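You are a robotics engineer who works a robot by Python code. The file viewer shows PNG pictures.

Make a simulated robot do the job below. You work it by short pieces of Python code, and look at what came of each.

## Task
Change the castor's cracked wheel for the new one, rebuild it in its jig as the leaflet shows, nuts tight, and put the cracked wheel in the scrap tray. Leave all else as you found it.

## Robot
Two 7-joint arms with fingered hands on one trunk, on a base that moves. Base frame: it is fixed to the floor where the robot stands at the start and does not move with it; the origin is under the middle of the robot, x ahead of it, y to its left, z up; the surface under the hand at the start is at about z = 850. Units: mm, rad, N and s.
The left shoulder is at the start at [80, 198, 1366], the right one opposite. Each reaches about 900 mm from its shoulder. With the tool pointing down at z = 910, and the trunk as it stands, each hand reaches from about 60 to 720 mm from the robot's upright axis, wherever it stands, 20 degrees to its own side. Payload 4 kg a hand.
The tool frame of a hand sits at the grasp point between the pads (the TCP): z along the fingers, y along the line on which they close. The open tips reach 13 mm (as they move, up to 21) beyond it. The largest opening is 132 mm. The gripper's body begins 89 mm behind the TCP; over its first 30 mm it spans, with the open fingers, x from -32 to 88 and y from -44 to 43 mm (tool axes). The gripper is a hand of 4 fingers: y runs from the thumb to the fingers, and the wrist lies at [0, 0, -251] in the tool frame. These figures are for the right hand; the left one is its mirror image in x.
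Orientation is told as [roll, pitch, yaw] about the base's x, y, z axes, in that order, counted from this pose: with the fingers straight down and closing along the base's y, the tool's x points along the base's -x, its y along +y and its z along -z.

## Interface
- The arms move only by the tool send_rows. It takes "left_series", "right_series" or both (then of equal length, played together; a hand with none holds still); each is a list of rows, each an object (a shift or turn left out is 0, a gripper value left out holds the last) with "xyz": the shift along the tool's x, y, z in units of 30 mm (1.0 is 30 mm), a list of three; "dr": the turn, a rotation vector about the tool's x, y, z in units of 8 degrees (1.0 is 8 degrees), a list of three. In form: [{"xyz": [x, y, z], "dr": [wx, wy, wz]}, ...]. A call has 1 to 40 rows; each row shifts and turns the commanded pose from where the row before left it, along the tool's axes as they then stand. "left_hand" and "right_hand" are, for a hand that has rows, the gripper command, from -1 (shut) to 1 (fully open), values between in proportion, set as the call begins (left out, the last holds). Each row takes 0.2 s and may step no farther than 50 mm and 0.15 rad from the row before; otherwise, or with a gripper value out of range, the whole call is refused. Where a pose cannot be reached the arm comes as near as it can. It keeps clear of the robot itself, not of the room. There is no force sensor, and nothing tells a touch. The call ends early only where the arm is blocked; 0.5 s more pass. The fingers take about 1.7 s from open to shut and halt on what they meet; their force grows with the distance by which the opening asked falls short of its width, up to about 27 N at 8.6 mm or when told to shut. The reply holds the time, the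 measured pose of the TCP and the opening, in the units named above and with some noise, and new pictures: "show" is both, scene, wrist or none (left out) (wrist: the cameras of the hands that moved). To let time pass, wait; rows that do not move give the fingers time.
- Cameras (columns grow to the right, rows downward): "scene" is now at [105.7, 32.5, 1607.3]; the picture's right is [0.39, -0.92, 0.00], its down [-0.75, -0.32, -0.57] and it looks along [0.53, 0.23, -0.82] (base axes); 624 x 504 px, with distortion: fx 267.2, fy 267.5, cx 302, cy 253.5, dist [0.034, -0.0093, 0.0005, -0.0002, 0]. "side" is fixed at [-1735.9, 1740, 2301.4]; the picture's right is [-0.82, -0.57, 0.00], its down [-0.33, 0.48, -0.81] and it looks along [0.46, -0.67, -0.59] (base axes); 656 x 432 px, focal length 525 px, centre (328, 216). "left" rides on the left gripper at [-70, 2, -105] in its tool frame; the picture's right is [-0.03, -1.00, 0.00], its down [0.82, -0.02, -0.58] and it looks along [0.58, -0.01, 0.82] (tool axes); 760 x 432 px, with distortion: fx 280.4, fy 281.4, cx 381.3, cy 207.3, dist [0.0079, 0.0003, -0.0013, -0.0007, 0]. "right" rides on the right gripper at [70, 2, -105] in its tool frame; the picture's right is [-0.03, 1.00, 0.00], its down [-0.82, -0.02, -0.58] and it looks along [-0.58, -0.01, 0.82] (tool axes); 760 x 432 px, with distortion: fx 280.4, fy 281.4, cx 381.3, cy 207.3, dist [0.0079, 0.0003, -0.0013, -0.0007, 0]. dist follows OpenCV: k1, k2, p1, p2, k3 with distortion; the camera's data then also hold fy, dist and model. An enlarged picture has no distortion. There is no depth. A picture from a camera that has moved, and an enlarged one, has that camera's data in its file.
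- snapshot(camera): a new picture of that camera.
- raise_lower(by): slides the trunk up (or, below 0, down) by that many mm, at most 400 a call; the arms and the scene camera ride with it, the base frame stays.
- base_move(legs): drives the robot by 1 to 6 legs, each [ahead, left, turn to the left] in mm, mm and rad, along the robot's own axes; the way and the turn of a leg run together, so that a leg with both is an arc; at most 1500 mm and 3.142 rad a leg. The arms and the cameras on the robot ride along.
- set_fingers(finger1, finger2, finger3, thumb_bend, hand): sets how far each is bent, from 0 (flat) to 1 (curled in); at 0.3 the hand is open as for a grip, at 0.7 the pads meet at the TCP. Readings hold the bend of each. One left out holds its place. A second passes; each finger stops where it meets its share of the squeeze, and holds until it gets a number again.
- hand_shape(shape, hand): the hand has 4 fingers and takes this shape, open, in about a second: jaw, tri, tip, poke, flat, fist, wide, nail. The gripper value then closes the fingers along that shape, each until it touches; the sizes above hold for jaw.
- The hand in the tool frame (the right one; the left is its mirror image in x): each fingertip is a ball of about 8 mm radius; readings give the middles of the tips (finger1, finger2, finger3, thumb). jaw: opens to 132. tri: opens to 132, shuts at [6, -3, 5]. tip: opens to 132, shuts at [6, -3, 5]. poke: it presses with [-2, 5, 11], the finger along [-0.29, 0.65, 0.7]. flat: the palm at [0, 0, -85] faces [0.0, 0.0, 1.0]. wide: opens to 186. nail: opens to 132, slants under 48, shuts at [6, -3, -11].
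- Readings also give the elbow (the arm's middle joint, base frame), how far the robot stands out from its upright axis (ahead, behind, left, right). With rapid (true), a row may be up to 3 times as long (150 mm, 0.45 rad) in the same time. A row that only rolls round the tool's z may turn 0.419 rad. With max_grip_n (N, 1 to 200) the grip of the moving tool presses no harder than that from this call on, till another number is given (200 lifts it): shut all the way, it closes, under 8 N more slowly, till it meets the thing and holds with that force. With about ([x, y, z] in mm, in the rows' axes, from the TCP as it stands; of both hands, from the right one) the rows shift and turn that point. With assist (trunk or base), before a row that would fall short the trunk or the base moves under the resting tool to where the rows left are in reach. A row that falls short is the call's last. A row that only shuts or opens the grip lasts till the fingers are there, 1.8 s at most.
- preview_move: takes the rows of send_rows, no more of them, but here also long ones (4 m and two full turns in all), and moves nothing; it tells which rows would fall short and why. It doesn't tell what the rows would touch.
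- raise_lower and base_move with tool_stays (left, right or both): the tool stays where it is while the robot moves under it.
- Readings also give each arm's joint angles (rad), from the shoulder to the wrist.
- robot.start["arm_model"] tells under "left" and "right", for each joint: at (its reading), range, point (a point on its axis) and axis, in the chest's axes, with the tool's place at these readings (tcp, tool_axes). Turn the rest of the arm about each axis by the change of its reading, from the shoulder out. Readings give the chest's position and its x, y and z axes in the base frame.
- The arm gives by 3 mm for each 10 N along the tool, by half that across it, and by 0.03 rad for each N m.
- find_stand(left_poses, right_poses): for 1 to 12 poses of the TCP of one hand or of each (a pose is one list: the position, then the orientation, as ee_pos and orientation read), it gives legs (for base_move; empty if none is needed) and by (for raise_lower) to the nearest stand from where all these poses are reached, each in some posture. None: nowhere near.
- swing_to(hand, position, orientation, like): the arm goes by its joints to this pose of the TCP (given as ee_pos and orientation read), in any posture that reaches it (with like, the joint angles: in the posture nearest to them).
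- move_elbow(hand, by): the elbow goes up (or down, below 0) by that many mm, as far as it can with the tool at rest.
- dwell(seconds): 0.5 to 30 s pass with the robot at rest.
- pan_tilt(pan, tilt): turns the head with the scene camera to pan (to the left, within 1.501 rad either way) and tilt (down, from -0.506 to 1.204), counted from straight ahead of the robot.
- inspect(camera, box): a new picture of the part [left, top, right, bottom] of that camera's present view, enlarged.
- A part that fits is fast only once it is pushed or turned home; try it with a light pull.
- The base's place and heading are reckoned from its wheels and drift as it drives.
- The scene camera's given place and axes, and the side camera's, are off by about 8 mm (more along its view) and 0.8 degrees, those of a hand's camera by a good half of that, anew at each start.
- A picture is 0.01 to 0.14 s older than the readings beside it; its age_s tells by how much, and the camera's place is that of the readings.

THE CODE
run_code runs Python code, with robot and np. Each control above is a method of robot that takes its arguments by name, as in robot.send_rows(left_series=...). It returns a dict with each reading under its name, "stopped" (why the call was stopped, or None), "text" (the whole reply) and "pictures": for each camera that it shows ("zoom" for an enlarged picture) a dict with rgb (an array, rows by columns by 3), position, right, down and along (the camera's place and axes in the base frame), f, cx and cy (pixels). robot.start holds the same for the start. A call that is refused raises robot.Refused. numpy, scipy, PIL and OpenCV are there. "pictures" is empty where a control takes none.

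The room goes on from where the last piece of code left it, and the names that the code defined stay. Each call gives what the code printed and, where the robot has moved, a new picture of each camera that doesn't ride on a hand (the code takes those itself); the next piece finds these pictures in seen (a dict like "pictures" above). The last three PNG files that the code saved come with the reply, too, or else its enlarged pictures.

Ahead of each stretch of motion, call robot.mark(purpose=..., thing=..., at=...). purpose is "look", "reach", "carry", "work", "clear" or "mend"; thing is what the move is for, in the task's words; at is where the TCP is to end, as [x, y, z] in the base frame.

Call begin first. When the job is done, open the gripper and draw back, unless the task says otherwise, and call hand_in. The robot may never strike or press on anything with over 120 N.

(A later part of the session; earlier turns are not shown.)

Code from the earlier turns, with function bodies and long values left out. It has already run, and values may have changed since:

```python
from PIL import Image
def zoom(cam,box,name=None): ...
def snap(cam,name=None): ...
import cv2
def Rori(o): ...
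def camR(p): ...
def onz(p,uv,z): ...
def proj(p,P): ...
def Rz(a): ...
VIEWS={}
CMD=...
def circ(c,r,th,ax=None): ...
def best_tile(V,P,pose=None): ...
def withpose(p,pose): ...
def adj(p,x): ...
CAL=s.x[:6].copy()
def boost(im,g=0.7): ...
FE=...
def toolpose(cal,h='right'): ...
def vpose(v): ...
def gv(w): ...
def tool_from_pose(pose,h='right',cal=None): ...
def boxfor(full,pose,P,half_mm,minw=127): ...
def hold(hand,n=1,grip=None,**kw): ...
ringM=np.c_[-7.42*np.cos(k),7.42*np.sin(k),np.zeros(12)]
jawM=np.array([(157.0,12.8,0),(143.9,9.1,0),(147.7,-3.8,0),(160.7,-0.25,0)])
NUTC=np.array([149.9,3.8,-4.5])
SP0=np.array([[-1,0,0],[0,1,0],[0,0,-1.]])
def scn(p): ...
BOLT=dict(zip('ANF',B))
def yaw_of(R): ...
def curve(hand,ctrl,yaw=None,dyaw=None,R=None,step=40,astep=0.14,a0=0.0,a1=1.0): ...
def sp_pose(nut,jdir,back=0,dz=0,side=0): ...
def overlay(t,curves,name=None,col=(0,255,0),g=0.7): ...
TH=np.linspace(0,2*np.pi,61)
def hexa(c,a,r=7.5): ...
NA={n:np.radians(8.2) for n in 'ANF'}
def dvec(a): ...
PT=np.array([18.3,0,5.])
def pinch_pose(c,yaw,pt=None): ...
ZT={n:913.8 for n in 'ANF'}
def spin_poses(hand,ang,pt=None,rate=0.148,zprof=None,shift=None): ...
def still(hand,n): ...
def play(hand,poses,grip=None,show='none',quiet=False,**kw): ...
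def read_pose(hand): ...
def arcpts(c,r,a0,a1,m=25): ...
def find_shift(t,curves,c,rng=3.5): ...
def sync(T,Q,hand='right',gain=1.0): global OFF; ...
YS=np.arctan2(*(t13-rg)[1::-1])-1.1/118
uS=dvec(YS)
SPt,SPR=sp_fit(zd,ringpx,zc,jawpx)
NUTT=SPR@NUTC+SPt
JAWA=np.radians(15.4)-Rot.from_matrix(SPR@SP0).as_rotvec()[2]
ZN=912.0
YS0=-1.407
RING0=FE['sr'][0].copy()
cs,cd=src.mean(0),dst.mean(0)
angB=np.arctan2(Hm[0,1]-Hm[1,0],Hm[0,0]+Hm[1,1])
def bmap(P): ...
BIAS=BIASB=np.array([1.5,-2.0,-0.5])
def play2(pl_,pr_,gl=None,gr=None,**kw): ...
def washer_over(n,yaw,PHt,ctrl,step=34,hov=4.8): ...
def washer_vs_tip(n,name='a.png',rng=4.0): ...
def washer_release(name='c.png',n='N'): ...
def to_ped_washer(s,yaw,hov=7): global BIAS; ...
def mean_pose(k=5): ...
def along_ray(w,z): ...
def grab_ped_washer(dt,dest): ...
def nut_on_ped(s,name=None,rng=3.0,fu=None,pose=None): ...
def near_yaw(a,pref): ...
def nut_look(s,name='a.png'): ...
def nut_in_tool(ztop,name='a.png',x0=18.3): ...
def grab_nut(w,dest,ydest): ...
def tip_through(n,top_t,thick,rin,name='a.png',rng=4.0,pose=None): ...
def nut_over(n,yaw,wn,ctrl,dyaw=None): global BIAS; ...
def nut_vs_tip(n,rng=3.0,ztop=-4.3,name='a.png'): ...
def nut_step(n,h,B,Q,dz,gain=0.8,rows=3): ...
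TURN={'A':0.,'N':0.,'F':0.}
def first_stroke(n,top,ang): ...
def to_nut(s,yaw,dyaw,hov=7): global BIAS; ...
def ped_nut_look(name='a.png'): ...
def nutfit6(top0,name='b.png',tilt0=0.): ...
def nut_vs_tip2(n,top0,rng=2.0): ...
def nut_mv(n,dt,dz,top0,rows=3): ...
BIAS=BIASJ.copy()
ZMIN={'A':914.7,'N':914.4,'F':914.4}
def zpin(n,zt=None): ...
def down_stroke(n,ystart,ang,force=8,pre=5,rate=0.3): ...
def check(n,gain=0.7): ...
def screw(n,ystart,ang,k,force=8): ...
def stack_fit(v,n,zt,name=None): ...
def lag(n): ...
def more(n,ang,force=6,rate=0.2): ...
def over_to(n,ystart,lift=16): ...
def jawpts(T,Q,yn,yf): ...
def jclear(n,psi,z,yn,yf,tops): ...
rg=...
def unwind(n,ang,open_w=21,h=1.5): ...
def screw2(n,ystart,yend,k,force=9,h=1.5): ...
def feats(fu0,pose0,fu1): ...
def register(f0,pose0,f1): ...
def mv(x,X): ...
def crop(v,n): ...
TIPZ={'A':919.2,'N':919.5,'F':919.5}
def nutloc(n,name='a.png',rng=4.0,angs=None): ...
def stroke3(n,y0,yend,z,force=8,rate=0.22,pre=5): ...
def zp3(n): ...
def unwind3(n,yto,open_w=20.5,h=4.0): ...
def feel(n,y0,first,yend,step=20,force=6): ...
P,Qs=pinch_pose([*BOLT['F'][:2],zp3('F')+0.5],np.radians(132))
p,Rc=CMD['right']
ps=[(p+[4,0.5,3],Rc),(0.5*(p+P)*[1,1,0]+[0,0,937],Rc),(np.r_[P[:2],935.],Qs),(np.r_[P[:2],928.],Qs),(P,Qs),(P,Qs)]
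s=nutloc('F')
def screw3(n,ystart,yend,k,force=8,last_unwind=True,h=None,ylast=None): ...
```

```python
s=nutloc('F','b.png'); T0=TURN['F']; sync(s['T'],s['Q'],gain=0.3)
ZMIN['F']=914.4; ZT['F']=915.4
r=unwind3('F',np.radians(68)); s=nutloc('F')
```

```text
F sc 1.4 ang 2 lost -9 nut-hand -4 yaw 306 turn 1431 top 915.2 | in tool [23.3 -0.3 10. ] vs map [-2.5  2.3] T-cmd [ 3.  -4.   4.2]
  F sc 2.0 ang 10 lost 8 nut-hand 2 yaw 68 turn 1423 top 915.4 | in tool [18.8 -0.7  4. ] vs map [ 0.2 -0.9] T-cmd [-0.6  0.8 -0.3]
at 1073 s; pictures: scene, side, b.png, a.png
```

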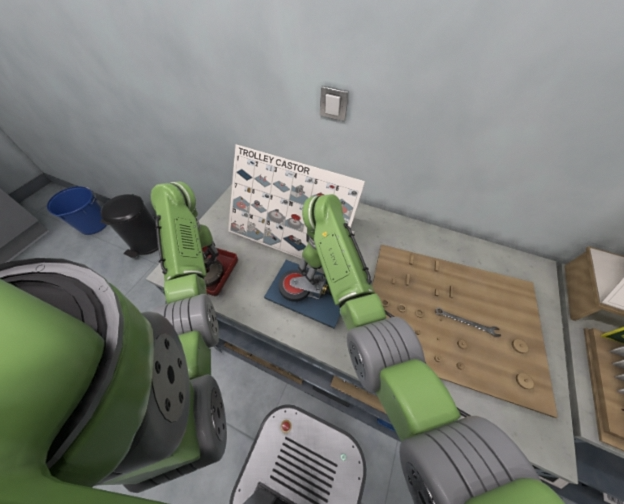

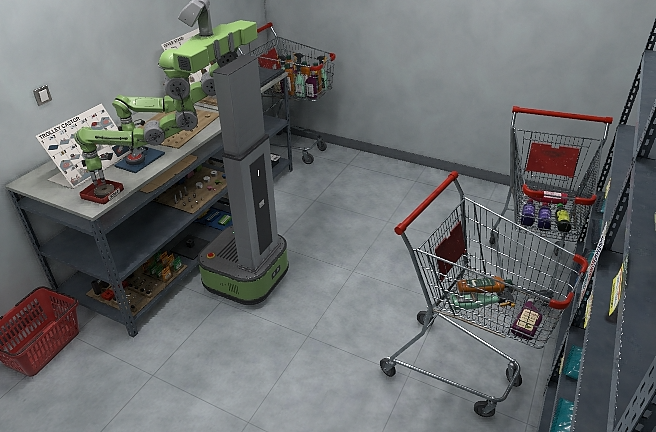

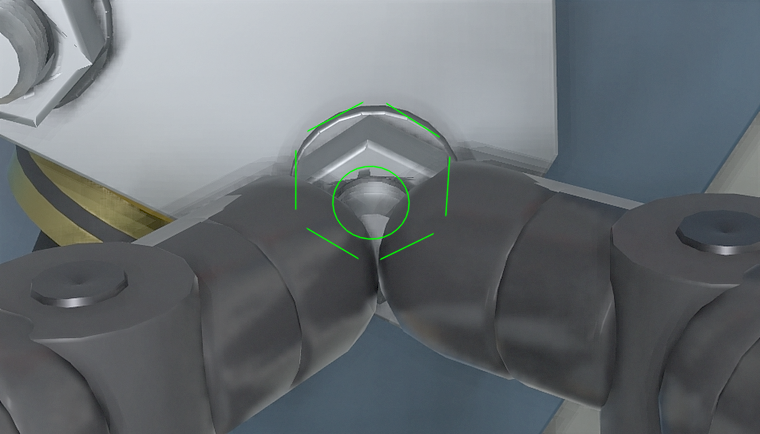

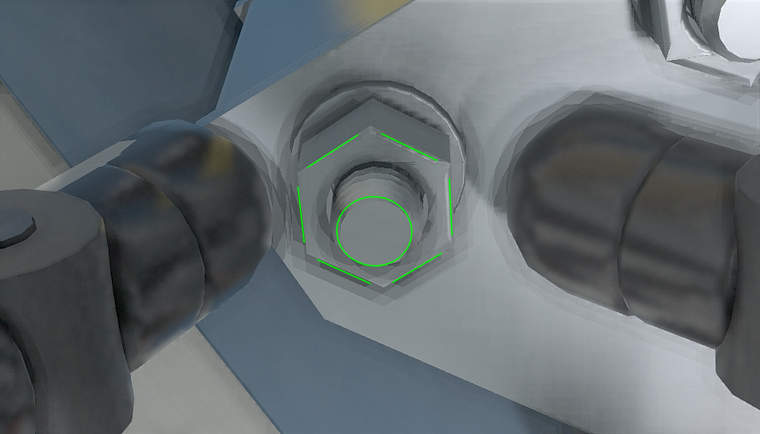

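```python
def protr(n,name=None,reps=3,pose=None):
    out=[]
    for _ in range(reps):
        fu=snap('right'); pose=adj(fu,CAL+np.r_[camR(fu).T@BIAS,0,0,0])
        c=np.array([*BOLT[n][:2],ZT[n]]); t=withpose(zoom('right',boxfor(fu,pose,c,14)),pose); k=np.linspace(0.15,0.85,7)[:,None]
        d=pose[0]-c; a=np.degrees(np.arctan2(d[1],d[0])); V=hexa(c,NA[n],7.35)
        hx=lambda c:[(V[i]*(1-k)+V[i+1]*k)-V[:6].mean(0)+c for i in range(6)]
        uv,s1=find_shift(t,hx(c)+[circ(c+[0,0,TIPZ[n]-ZT[n]],3.1,TH[::2])],c,4); c=onz(t,uv,c[2])
        uv,s1=find_shift(t,hx(c)+[arcpts(c,4.3,a-70,a+70,20)],c,0.8); P=onz(t,uv,c[2])
        ct=np.r_[P[:2],TIPZ[n]]; uv,s2=find_shift(t,[circ(ct,3.05,TH)],ct,1.0); Pt=onz(t,uv,ct[2]); u=d[:2]/np.linalg.norm(d[:2]); tn=np.linalg.norm((pose[0]-ct)[:2])/(pose[0]-ct)[2]
        out.append(TIPZ[n]-ZT[n]-((Pt-P)[:2]@u)/tn)
    if name: overlay(t,hx(P)+[circ(P,4.3,TH),circ(Pt,3.05,TH)],name,g=0.6)
    print(n,'protrusion',np.round(out,2),'expected %.2f'%(TIPZ[n]-ZT[n]),'%.1f %.1f'%(s1,s2))
protr('F','a.png'); protr('N','b.png')
```

```text
F protrusion [4.7  4.67 4.67] expected 4.07 2.3 1.8
N protrusion [6.3 6.3 6.3] expected 5.61 2.4 2.8
at 1073 s; pictures: a.png, b.png
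```

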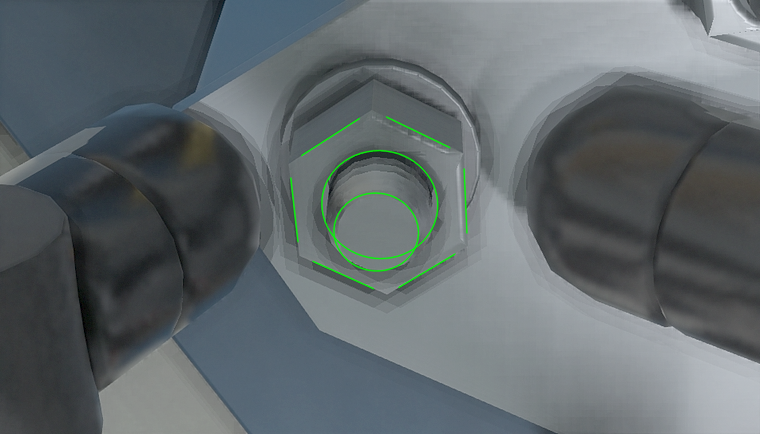

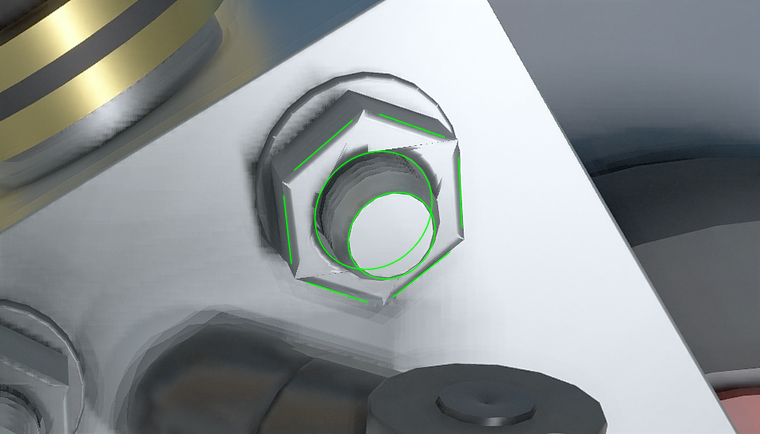

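```python
sync(s['T'],s['Q'],gain=0.6)
print(screw3('F',np.radians(68),np.radians(-53),2,force=7)); protr('F','b.png',reps=1); protr('N',reps=1)
```

```text
stroke t 1076 pinch 10.6 -13.5 err [-1.8  0.2  1.6]
  F sc 2.0 ang 12 lost 1 nut-hand 4 yaw 68 turn 1541 top 915.0 | in tool [18.9 -1.5  5.4] vs map [-0.1 -1.5] T-cmd [-1.1  1.1  0.7]
stroke t 1082 pinch 10.2 -13.7 err [1.6 1.6 0.5]
  F sc 2.1 ang 14 lost 3 nut-hand 6 yaw 68 turn 1659 top 914.6 | in tool [17.9 -0.1  5.9] vs map [-0.8 -0.4] T-cmd [-0.2 -0.3  0.9]
True
F protrusion [5.59] expected 4.89 2.2 1.9
N protrusion [6.38] expected 5.61 2.4 2.8
at 1085 s; pictures: scene, side, a.png, b.png
```

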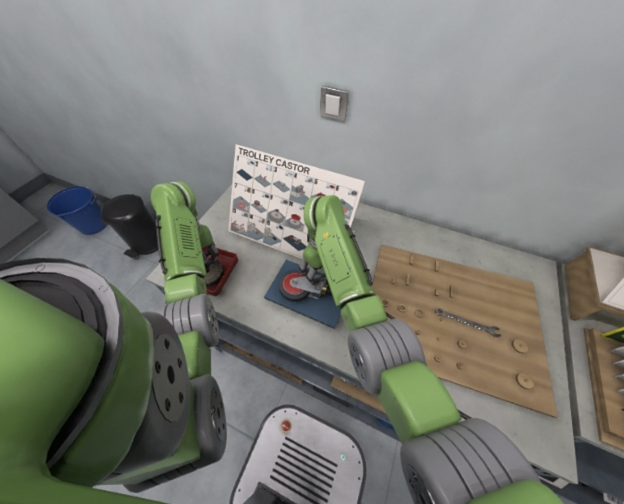

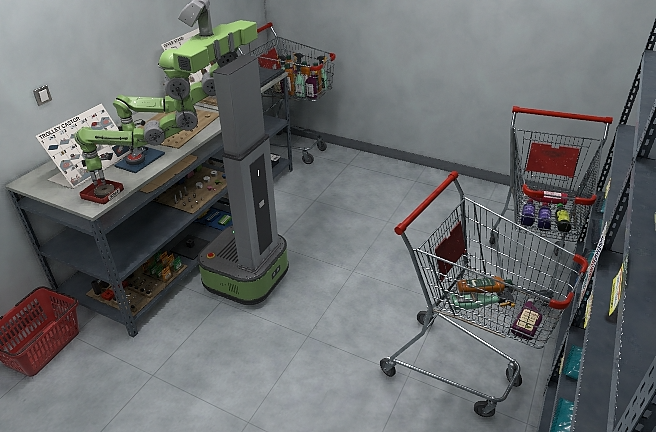

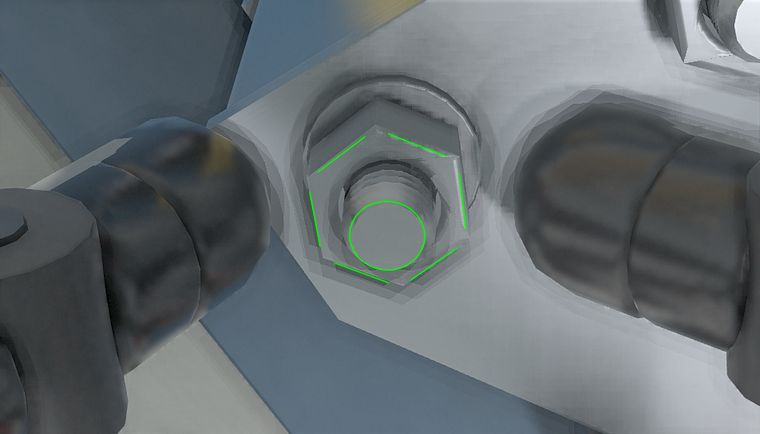

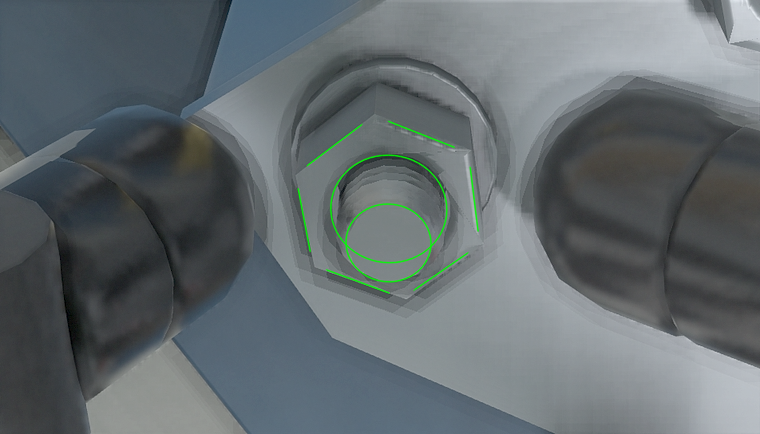

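```python
print(screw3('F',np.radians(68),np.radians(-53),1,force=6)); protr('F','b.png',reps=1); protr('N',reps=1)
```

```text
stroke t 1088 pinch 8.6 -9.3 err [0.2 1.1 1.3]
False
F protrusion [6.63] expected 5.32 1.3 2.2
N protrusion [6.04] expected 5.61 2.4 2.7
at 1089 s; pictures: scene, side, b.png
```

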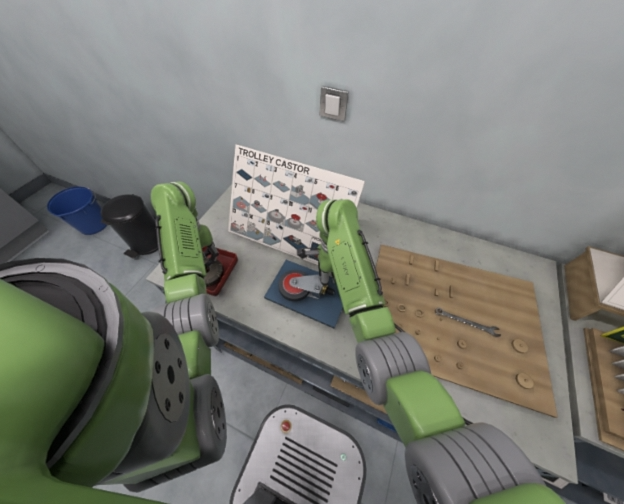

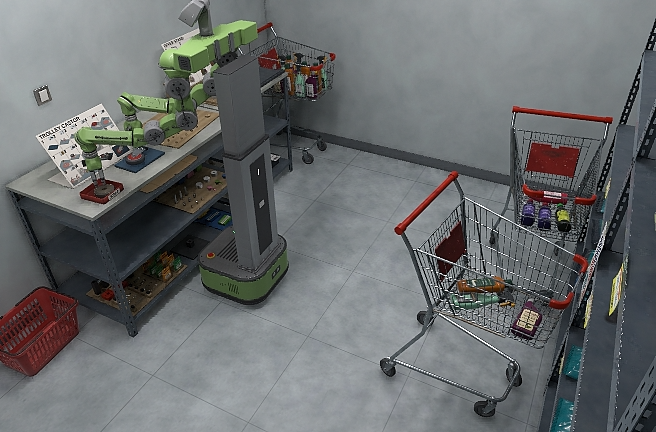

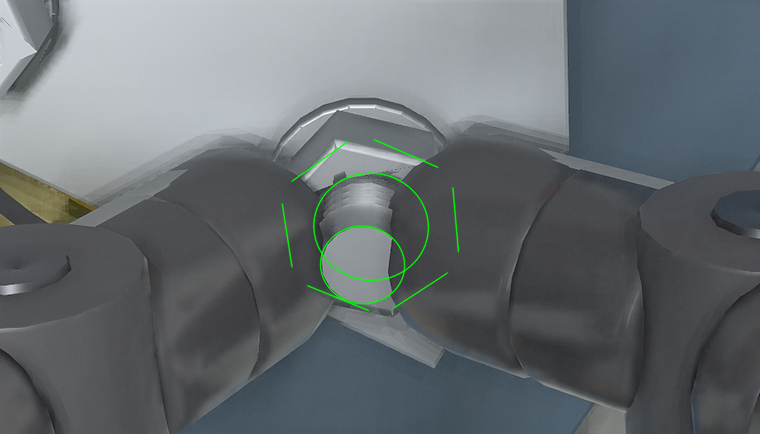

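```python
p,Rc=CMD['right']; c=p+Rc@PT
robot.mark(purpose='clear',thing='nut',at=list(p+[0,0,16]))
ps=still('right',2)+spin_poses('right',np.radians(50),rate=0.3,zprof=lambda a:17*min(1,a*1.3))
r=play('right',ps+[ps[-1]],grip=gv(24),max_grip_n=10,rapid=True)
NA['F']=np.radians(21); TURN['F']=1772; ZT['F']=914.0
s=nutloc('F'); sync(s['T'],s['Q'],gain=0.5); protr('F','b.png',reps=1); s2=nutloc('N',None); protr('N','c.png',reps=1)
```

```text
t 1091.6 r [596.4 264.  937.2] err [-0.3 -2.1  0.8] rot [ 4. -1. -4.] w 23.9 j7 1.606  
  F sc 2.2 ang 20 lost -1 nut-hand 23 yaw 357 turn 1773 top 914.0 | in tool [17.8  1.7 22.5] vs map [ 1.3 -0.8] T-cmd [-0.6 -1.8  0.2]
F protrusion [5.96] expected 5.50 2.2 2.5
  N sc 2.3 ang 25 lost 6 nut-hand 28 yaw 357 turn 1819 top 913.9 | in tool [50.9 -4.7 22.6] vs map [ 1.6 -0.6] T-cmd [-0.6 -1.1  0.1]
N protrusion [4.62] expected 5.59 2.5 2.8
at 1092 s; pictures: scene, side, a.png, b.png, c.png
```

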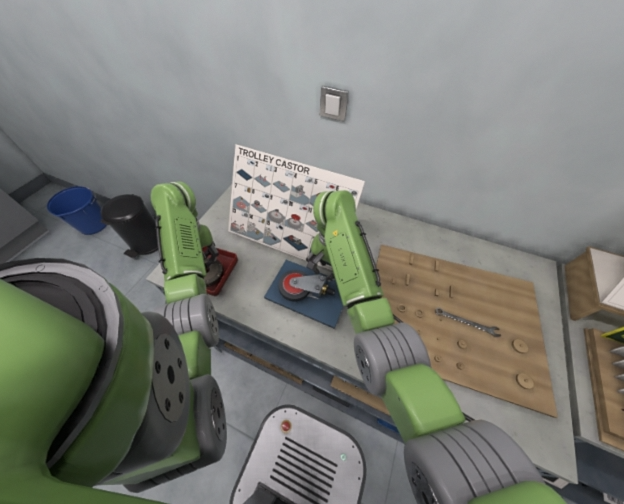

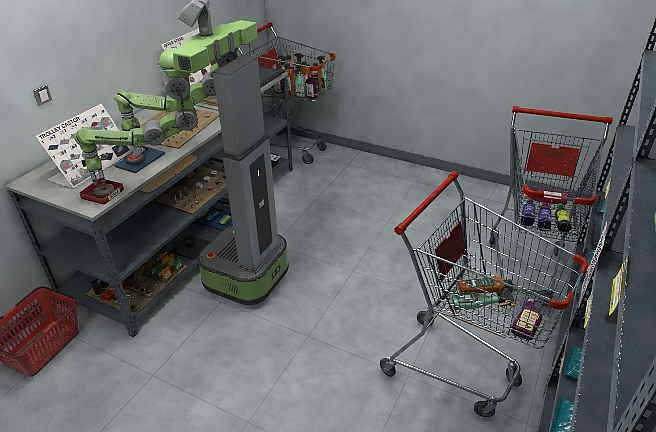

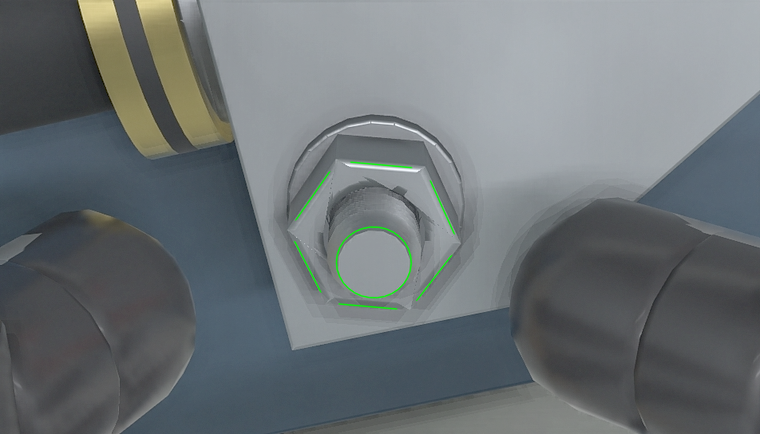

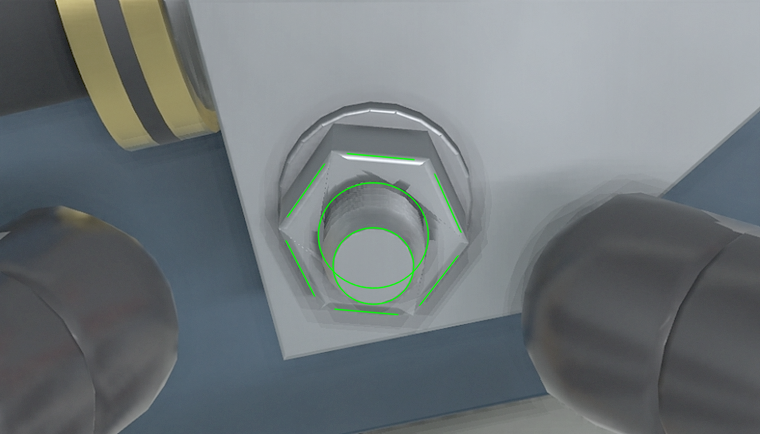

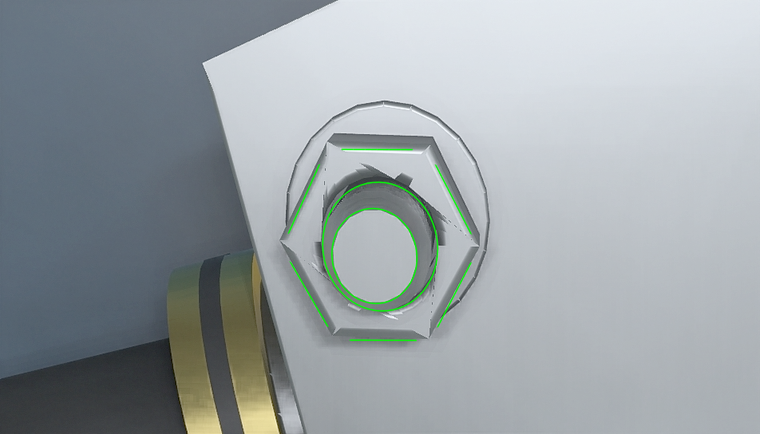

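```python
print(list(VIEWS.keys())[:70])
def rect(t,c,half=10,ppm=12):
    g=(np.arange(2*half*ppm)+0.5)/ppm-half; X,Y=np.meshgrid(g,-g); P=np.stack([c[0]+X,c[1]+Y,np.full_like(X,c[2])],-1).reshape(-1,3); U=proj(t,P).reshape(len(g),len(g),2).astype(np.float32)
    return cv2.remap(boost(t['rgb'],0.6),U[...,0],U[...,1],cv2.INTER_LINEAR)
cands=[]
for v in list(VIEWS.keys())[:60]:
    try:
        ps=vpose(v)
        for n in 'FN':
            t=best_tile(VIEWS[v],BOLT[n],ps); d=np.linalg.norm(ps[0]-BOLT[n]); u=proj(t,BOLT[n])
            if t['f']/d>6 and 0<u[0]<760 and 0<u[1]<432: cands.append((v,n,t))
    except Exception as e: pass
print([(v,n) for v,n,_ in cands])
ims=[]
for v,n,t in cands[:22]:
    im=np.ascontiguousarray(rect(t,np.array([*BOLT[n][:2],913.8]))); cv2.putText(im,v+n,(3,12),0,0.45,(255,255,0)); ims.append(im)
fu=snap('right'); pose=adj(fu,CAL+np.r_[camR(fu).T@BIAS,0,0,0])
for n in 'FN':
    c=np.array([*(BOLT[n][:2]+[1.4,-0.7]),913.8]); t=withpose(zoom('right',boxfor(fu,pose,c,14)),pose); im=np.ascontiguousarray(rect(t,c)); cv2.putText(im,'now'+n,(3,12),0,0.45,(255,255,0)); ims.append(im)
while len(ims)%6: ims.append(np.zeros_like(ims[0]))
Image.fromarray(np.vstack([np.hstack(ims[i:i+6]) for i in range(0,len(ims),6)])).save('a.png')
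```

```text
['v1', 'v2', 'v3', 'v4', 'v5', 'v6', 'v7', 'v8', 'v9', 'v10', 'v11', 'v12', 'v13', 'v14', 'v15', 'v16', 'v17', 'v18', 'v19', 'v20', 'v21', 'v22', 'v23', 'v24', 'v25', 'v26', 'v27', 'v28', 'v29', 'v30', 'v31', 'v32', 'v33', 'w101', 'w102', 'w103', 'w104', 'w105', 'w106', 'w107', 'w108', 'w109', 'w110', 'w111', 'w112', 'w113', 'w114', 'w115', 'w116', 'w117', 'w118', 'w119', 'w120', 'w121', 'w122', 'w123', 'w124', 'w125', 'w126', 'w127', 'w128', 'w129', 'w130', 'w131', 'w132', 'w133', 'w134', 'w135', 'w136', 'w137']
[('v7', 'F'), ('v7', 'N'), ('v8', 'F'), ('v8', 'N'), ('v9', 'F'), ('v9', 'N'), ('v10', 'F'), ('v10', 'N'), ('v11', 'F'), ('v11', 'N'), ('v12', 'F'), ('v12', 'N'), ('v13', 'F'), ('v13', 'N'), ('v14', 'F'), ('v14', 'N'), ('v15', 'F'), ('v15', 'N'), ('v16', 'F'), ('v16', 'N'), ('v17', 'F'), ('v17', 'N'), ('v18', 'F'), ('v18', 'N'), ('v19', 'F'), ('v19', 'N'), ('v20', 'F'), ('v20', 'N'), ('v21', 'F'), ('v21', 'N'), ('v22', 'F'), ('v22', 'N'), ('v23', 'F'), ('v23', 'N'), ('v27', 'F'), ('v27', 'N'), ('v28', 'F'), ('v28', 'N'), ('v29', 'F'), ('v29', 'N'), ('v30', 'F'), ('v30', 'N'), ('v31', 'F'), ('v32', 'F'), ('v33', 'F'), ('w101', 'F'), ('w102', 'F'), ('w103', 'F'), ('w111', 'N'), ('w112', 'N'), ('w113', 'N'), ('w114', 'N'), ('w115', 'F'), ('w115', 'N'), ('w116', 'N'), ('w117', 'F'), ('w117', 'N'), ('w118', 'N'), ('w119', 'N'), ('w120', 'N'), ('w121', 'N'), ('w122', 'N'), ('w123', 'N'), ('w124', 'N')]
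at 1092 s; pictures: a.png
```

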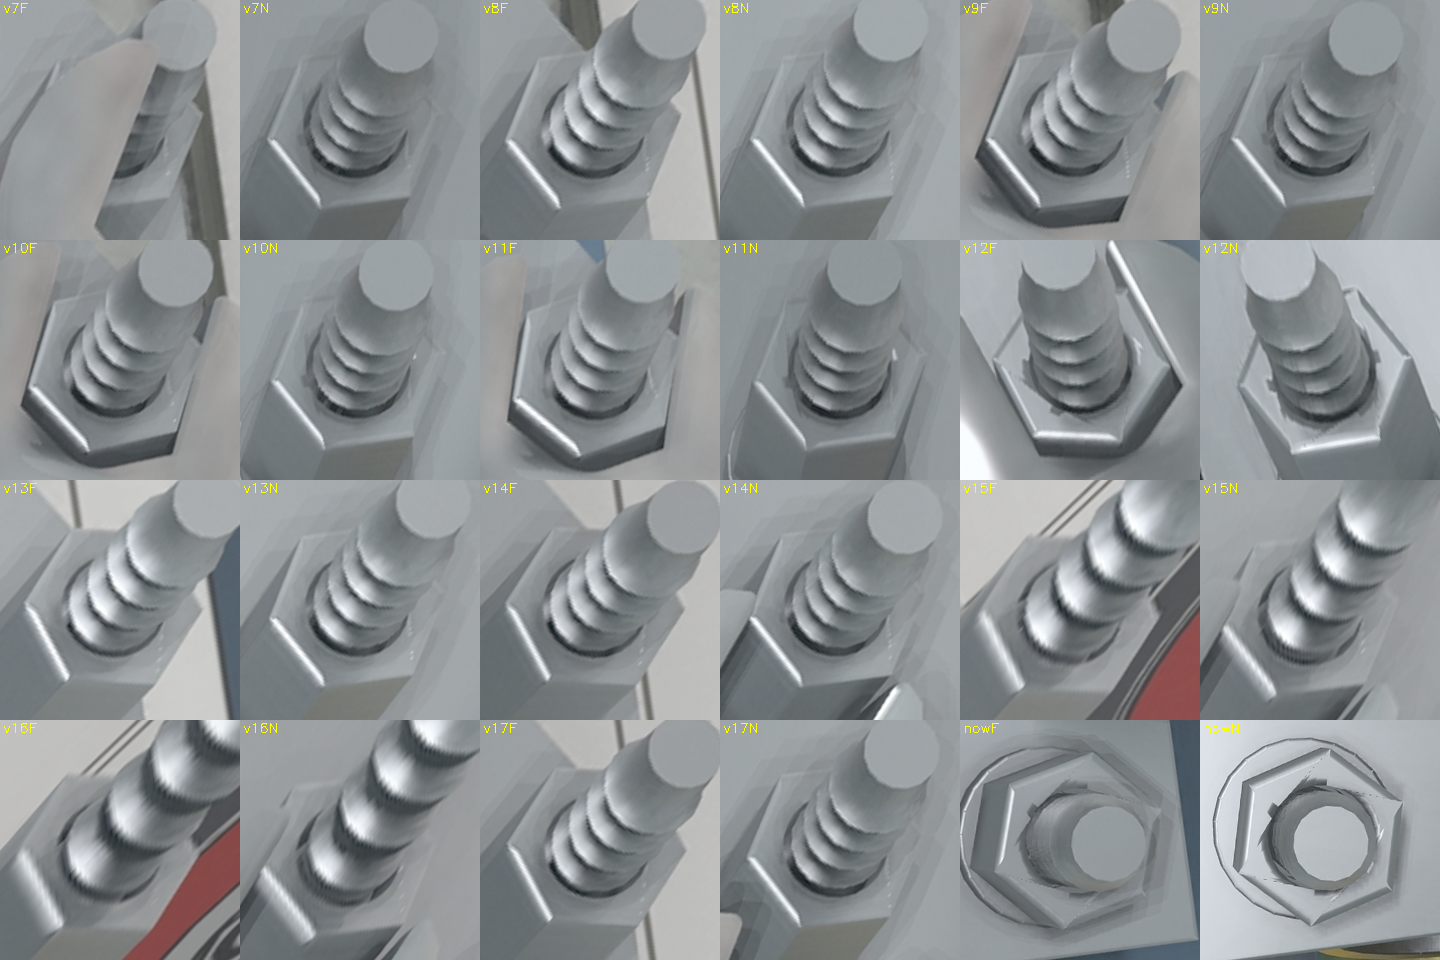

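```python
print(jawM,ringM,NUTC,SPt,SPR,SP0,NUTT,np.degrees(JAWA),ZN,RING0,YS0,rg,uS,YS,FE['pA'],FE['pB'],cd,cs,angB,sep='\n')
ts=scn(zoom('scene',[428,292,512,348]))
R0n=bmap(RING0); y0n=YS0+angB; Qh=Rori([0,0,y0n]); print(R0n,np.degrees(y0n))
Rw=Qh@SP0
cv=[ringM@Rw.T+R0n,jawM@Rw.T+R0n]
Image.fromarray(cv2.resize(overlay(ts,cv,None,g=0.8),None,fx=2,fy=2,interpolation=cv2.INTER_CUBIC)).save('a.png')
```

```text
[[157.    12.8   -1.9 ]
 [143.9    9.1   -1.9 ]
 [147.7   -3.8   -1.9 ]
 [160.7   -0.25  -1.9 ]]
[[-7.42  0.    0.  ]
 [-6.43  3.71  0.  ]
 [-3.71  6.43  0.  ]
 [-0.    7.42  0.  ]
 [ 3.71  6.43  0.  ]
 [ 6.43  3.71  0.  ]
 [ 7.42  0.    0.  ]
 [ 6.43 -3.71  0.  ]
 [ 3.71 -6.43  0.  ]
 [ 0.   -7.42  0.  ]
 [-3.71 -6.43  0.  ]
 [-6.43 -3.71  0.  ]]
[149.9   3.8  -4.5]
[48.66 -1.83  6.74]
[[-1.   -0.   -0.02]
 [-0.    1.    0.  ]
 [ 0.02  0.   -1.  ]]
[[-1.  0.  0.]
 [ 0.  1.  0.]
 [ 0.  0. -1.]]
[-101.16    1.78   13.51]
15.338201849952446
912.0
[687.99 -69.16 869.24]
-1.407
range(140, -81, -10)
[ 0.21 -0.98  0.  ]
-1.3617518010925782
[array([667.79, -83.18, 863.24]), [np.float64(2.6558263745172828)]]
[array([608.87, -93.72, 863.51]), [np.float64(2.7354953302075464)]]
[569.47  22.53]
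[565.15  15.72]
-0.01310239014003405
[691.19 -63.95 869.24] -81.3658734314646
at 1092 s; pictures: a.png
```

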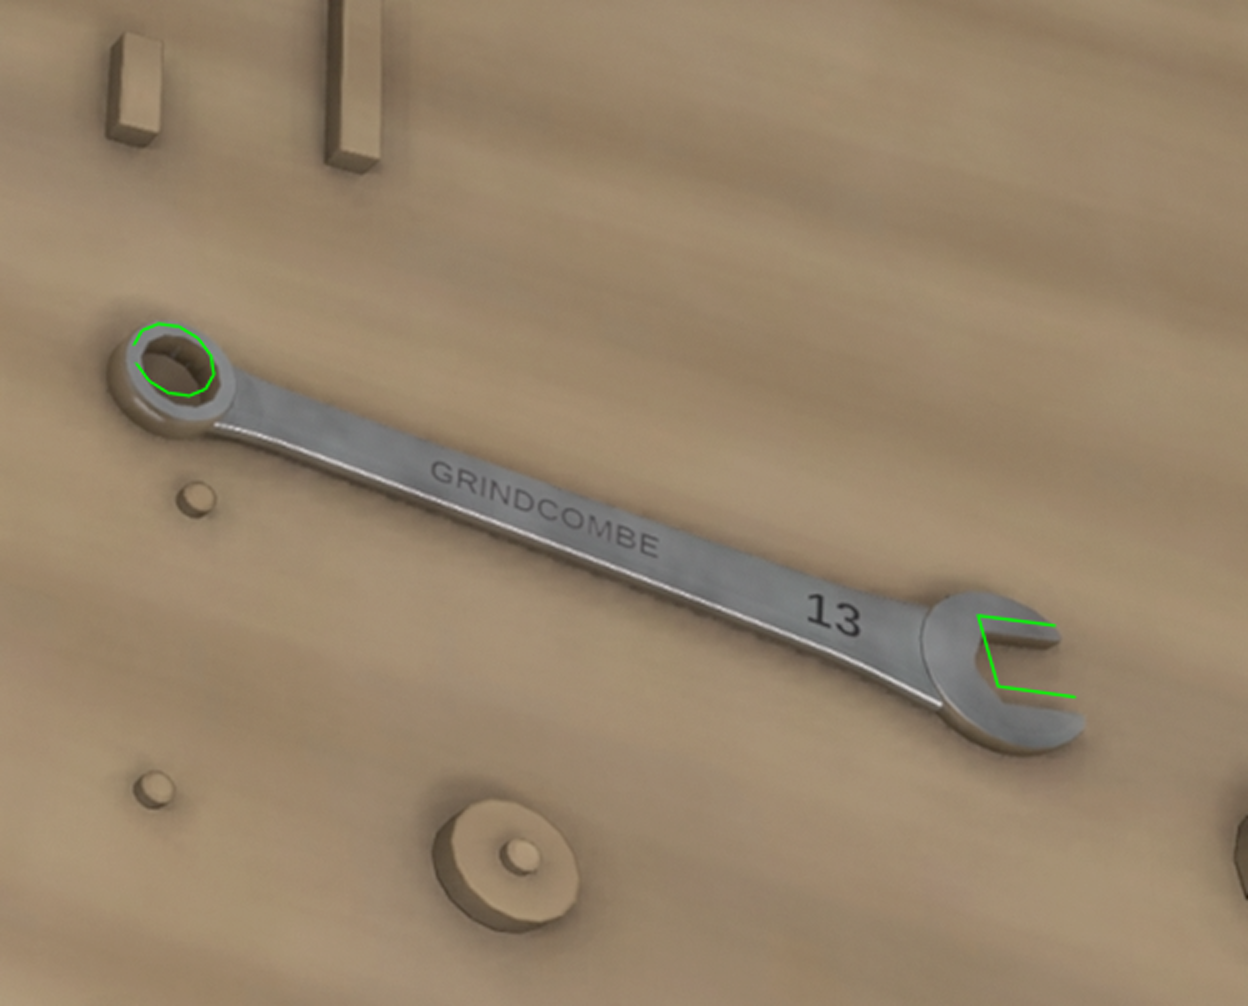

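```python
rgS=onz(ts,(178/2-.25,371/2-.25),869.2); jm=onz(ts,(991.5/2-.25,667.5/2-.25),867.3); jl=jawM[1:3].mean(0)
yS=np.arctan2(*(jm-rgS)[[1,0]])-np.arctan2(jl[1],jl[0]); print(rgS,np.degrees(yS))
Qs=Rori([0,0,yS]); Pg=np.r_[(rgS-Qs@np.array([49,0,0]))[:2],872.]; Ph=Pg+[0,0,28]
robot.mark(purpose='reach',thing='spanner',at=list(Pg)); p=CMD['right'][0]; BIAS=BIASB.copy()
psr=curve('right',[p+[10,-40,45],Ph+[-10,40,85],Ph],R=Qs,dyaw=yS-yaw_of(CMD['right'][1]),step=42,astep=0.14,a0=0.05,a1=0.9); psr+=[psr[-1]]*2
pl,Rl=CMD['left']; psl=curve('left',[pl+[0,0,80],np.array([385,540,1030.])],R=Rl,step=16); print(len(psr),len(psl))
psl=(psl+[psl[-1]]*20)[:len(psr)]; print(psl[-1][0])
```

```text
[689.27 -65.42 869.2 ] -81.77833159821333
15 11
[ 385.  540. 1030.]
at 1092 s; pictures: none, as the robot has not moved
```

```python
r=play2(psl,psr,gl=1.0,gr=gv(28))
def sp_look(rg0,y0,name='a.png',rng=4.0):
    fu=snap('right'); pose=adj(fu,CAL+np.r_[camR(fu).T@BIAS,0,0,0]); T,Q=tool_from_pose(pose); dz=0.5*(read_pose('right')[0][2]-0.5-T[2]); pose=(pose[0]+[0,0,dz],pose[1]); T=T+[0,0,dz]
    t=withpose(zoom('right',boxfor(fu,pose,rg0,17)),pose); uv,s=find_shift(t,[circ(rg0,10.05,TH),circ(rg0,7.2,TH)],rg0,rng); rg1=onz(t,uv,869.2)
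    J=jawM@Rz(y0).T+rg1; c=J.mean(0); t2=withpose(zoom('right',boxfor(fu,pose,c,22)),pose); k=np.linspace(0.1,0.9,8)[:,None]
    uv,s2=find_shift(t2,[J[i]*(1-k)+J[i+1]*k for i in range(3)],c,rng); c1=onz(t2,uv,c[2]); y1=y0+((c1-c)@dvec(y0+np.pi/2))/150
    J=jawM@Rz(y1).T+rg1; Image.fromarray(np.hstack([overlay(t,[circ(rg1,10.05,TH),circ(rg1,7.2,TH)],None,g=0.7),overlay(t2,[J],None,g=0.7)])).save(name)
    print('ring',rg1,'yaw %.1f'%np.degrees(y1),'%.1f %.1f'%(s,s2),'T',T,'ring in tool',Q.T@(rg1-T),'jaw shift',(c1-c).round(1)); return rg1,y1,T,Q
rg1,y1,T,Q=sp_look(rgS,yS); Image.fromarray(snap('right')['rgb']).save('b.png')
```

```text
t 1095.2 left [ 383.3  541.8 1030.1] err [-1.7  1.8  0.1] w 131.9 j7 0.494
t 1095.2 right [ 696.2 -113.   898.9] err [-0.1  0.9 -1.1] w 27.9 j7 2.131
None []
ring [690.15 -67.42 869.2 ] yaw -81.6 1.5 2.1 T [ 694.3  -114.27  898.83] ring in tool [46.86  2.58 29.79] jaw shift [-0.4  5.4  0. ]
at 1095 s; pictures: scene, side, a.png, b.png
```

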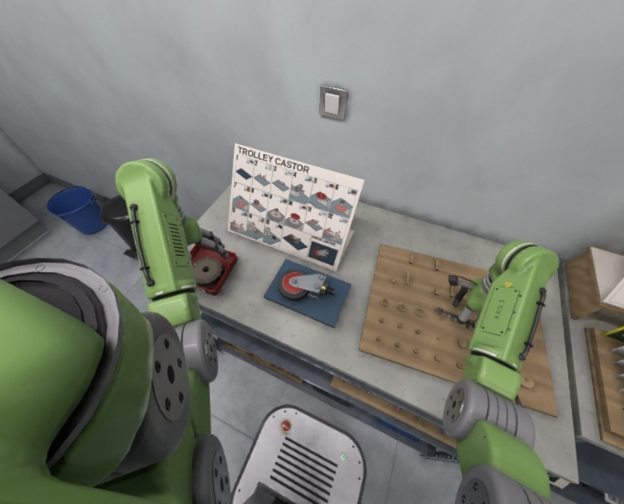

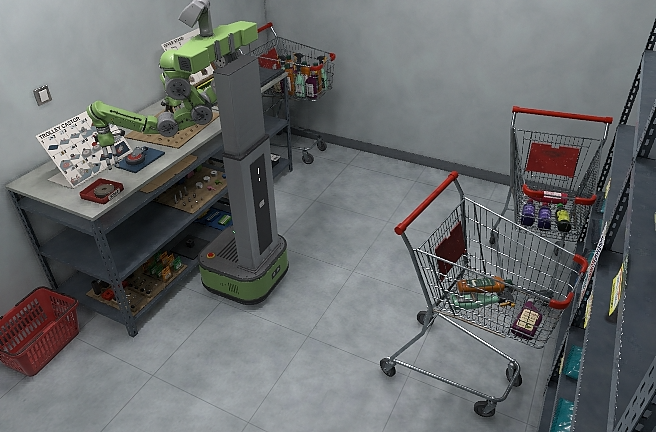

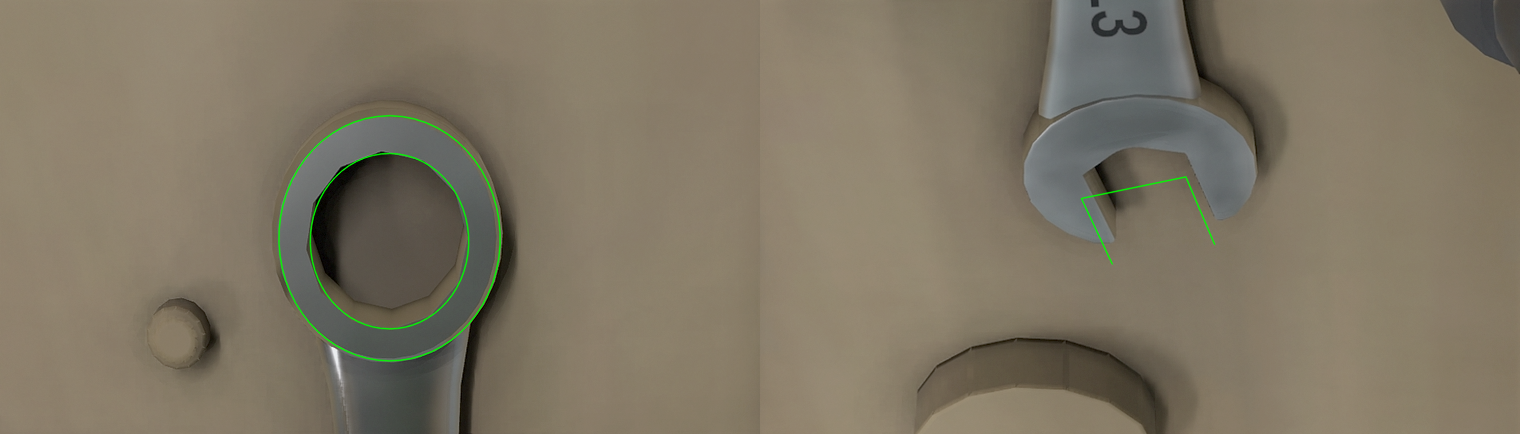

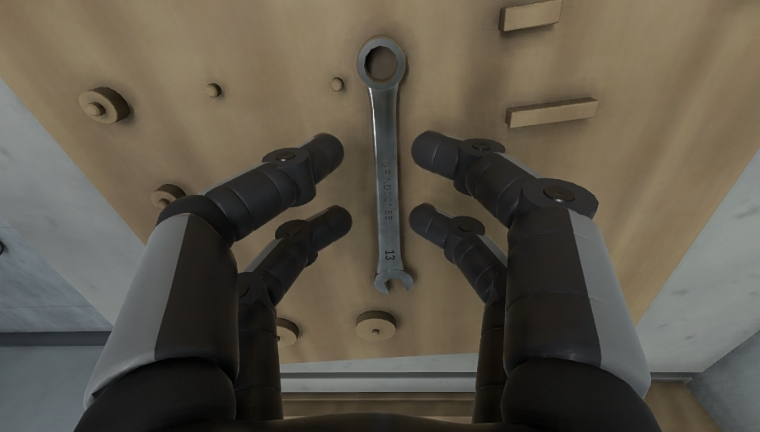

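```python
sync(T,Q,gain=0.7)
Qs=Rori([0,0,y1]); Pg=np.r_[(rg1-Qs@np.array([49,-0.5,0]))[:2],872.6]; p,Rc=CMD['right']
r=play('right',[(np.r_[Pg[:2],892.],Qs),(np.r_[Pg[:2],881.],Qs),(np.r_[Pg[:2],874.5],Qs),(Pg,Qs),(Pg,Qs)])
rg2,y2,T,Q=sp_look(rg1,y1,rng=5); Image.fromarray(boost(zoom('right',[270,90,490,300])['rgb'],0.8)).save('b.png'); print(r['right_fingertips'])
```

```text
t 1096.7 r [ 697.5 -113.5  873.5] err [-0.3  2.3  0.9] rot [ 0. -3.  1.] w 28.2 j7 2.218  
ring [690.82 -65.77 869.2 ] yaw -81.5 2.2 1.9 T [ 697.79 -113.7   872.63] ring in tool [48.43  0.08  3.52] jaw shift [-0.7  6.3  0. ]
[[18.1, 22.4, 5.3], [-17.7, 21.5, 5.6], [-18.9, -22.6, 5.5], [18.6, -22.3, 4.7]]
at 1097 s; pictures: scene, side, a.png, b.png
```

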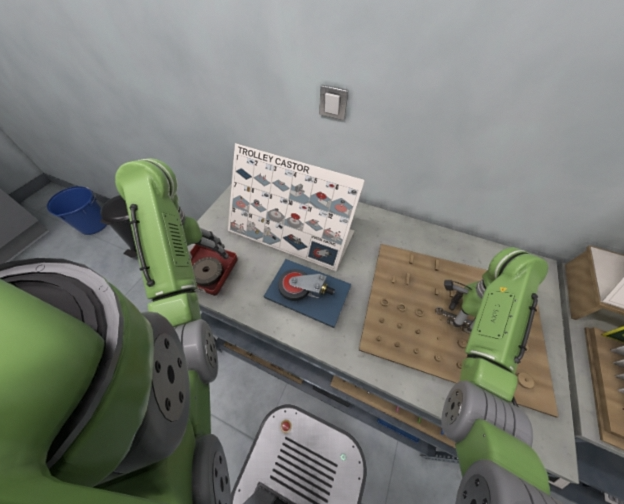

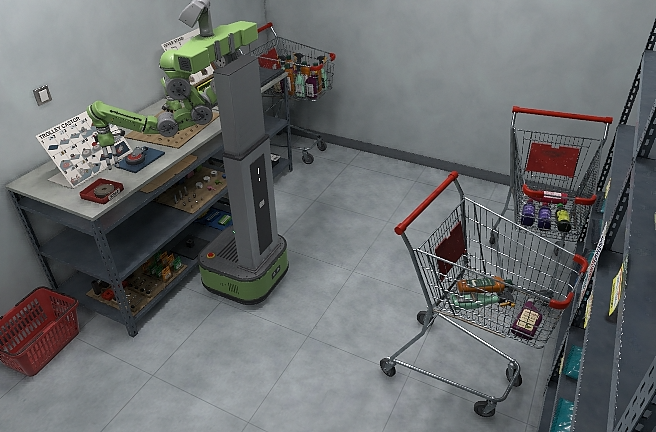

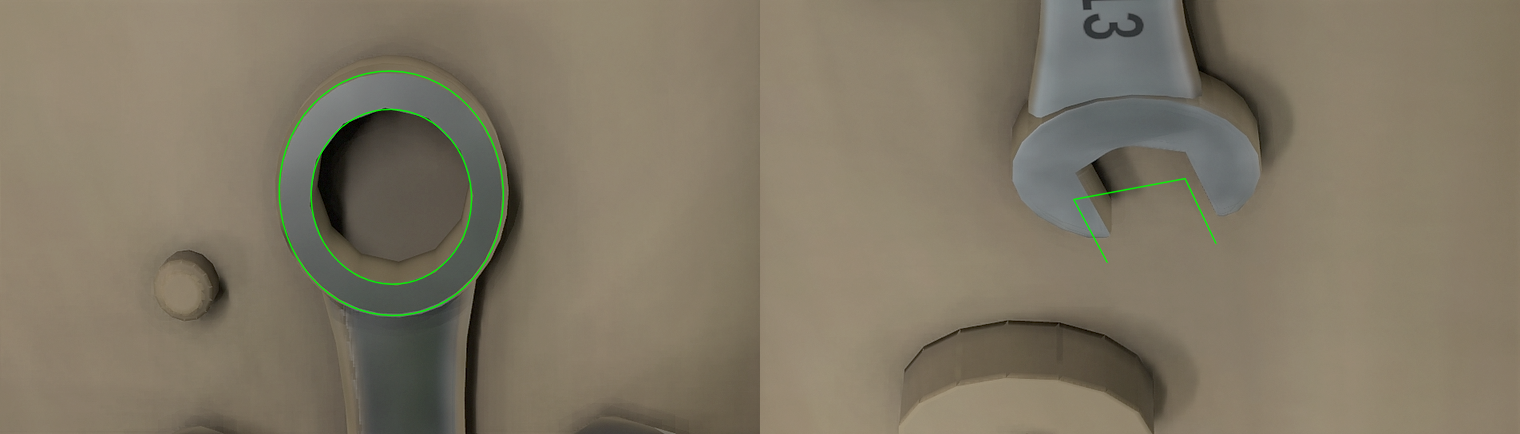

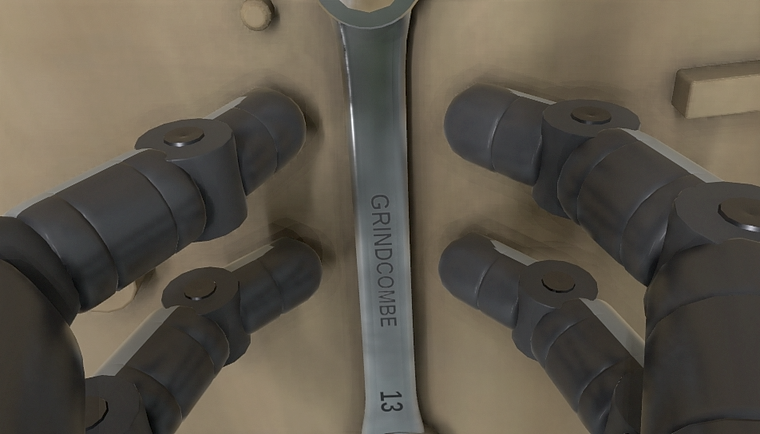

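```python
p,Rc=CMD['right']; P=p+[0,0,-1.1]
r=play('right',[(P,Rc),(P,Rc)])
r=hold('right',1,grip=-1,max_grip_n=200); print(r['right_fingertips'])
robot.mark(purpose='carry',thing='spanner',at=list(sp_pose('A',np.radians(81),back=18)[0]))
r=play('right',[(P+[0,0,5],Rc),(P+[0,0,14],Rc),(P+[0,0,25],Rc)]); print(r['right_fingertips'])
def sp_inhand(name='a.png',t0=None,R0=None):
    t0=SPt if t0 is None else t0; R0=SPR if R0 is None else R0
    tp=toolpose(CAL); tr=withpose(zoom('right',[330,10,430,100]),tp); tj=withpose(zoom('right',[352,285,422,345]),tp)
    Image.fromarray(np.hstack([overlay(tr,[np.vstack([ringM,ringM[:1]])@R0.T+t0],None,g=0.7),overlay(tj,[jawM@R0.T+t0],None,g=0.7)])).save(name); return tr,tj
tr,tj=sp_inhand(); Image.fromarray(snap('right')['rgb']).save('b.png')
```

```text
t 1097.5 r [ 697.6 -113.5  873.5] err [-0.2  2.3  2. ] rot [ 0. -1.  1.] w 28.2 j7 2.22  
t 1098.8 r [ 699.1 -114.5  872.8] err [1.3 1.3 1.3] rot [-0. -5.  1.] w 6.0 j7 2.222  
[[17.8, 12.4, 6.4], [-18.0, 10.9, 6.4], [-17.8, -11.8, 6.1], [18.1, -10.8, 4.9]]
t 1099.9 r [ 698.8 -114.   896.1] err [ 1.   1.8 -0.4] rot [ 2. -1.  1.] w 4.7 j7 2.15  
[[17.8, 8.1, 3.3], [-18.0, 8.0, 3.9], [-17.7, -9.0, 3.4], [17.6, -6.6, 3.8]]
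at 1100 s; pictures: scene, side, a.png, b.png
```

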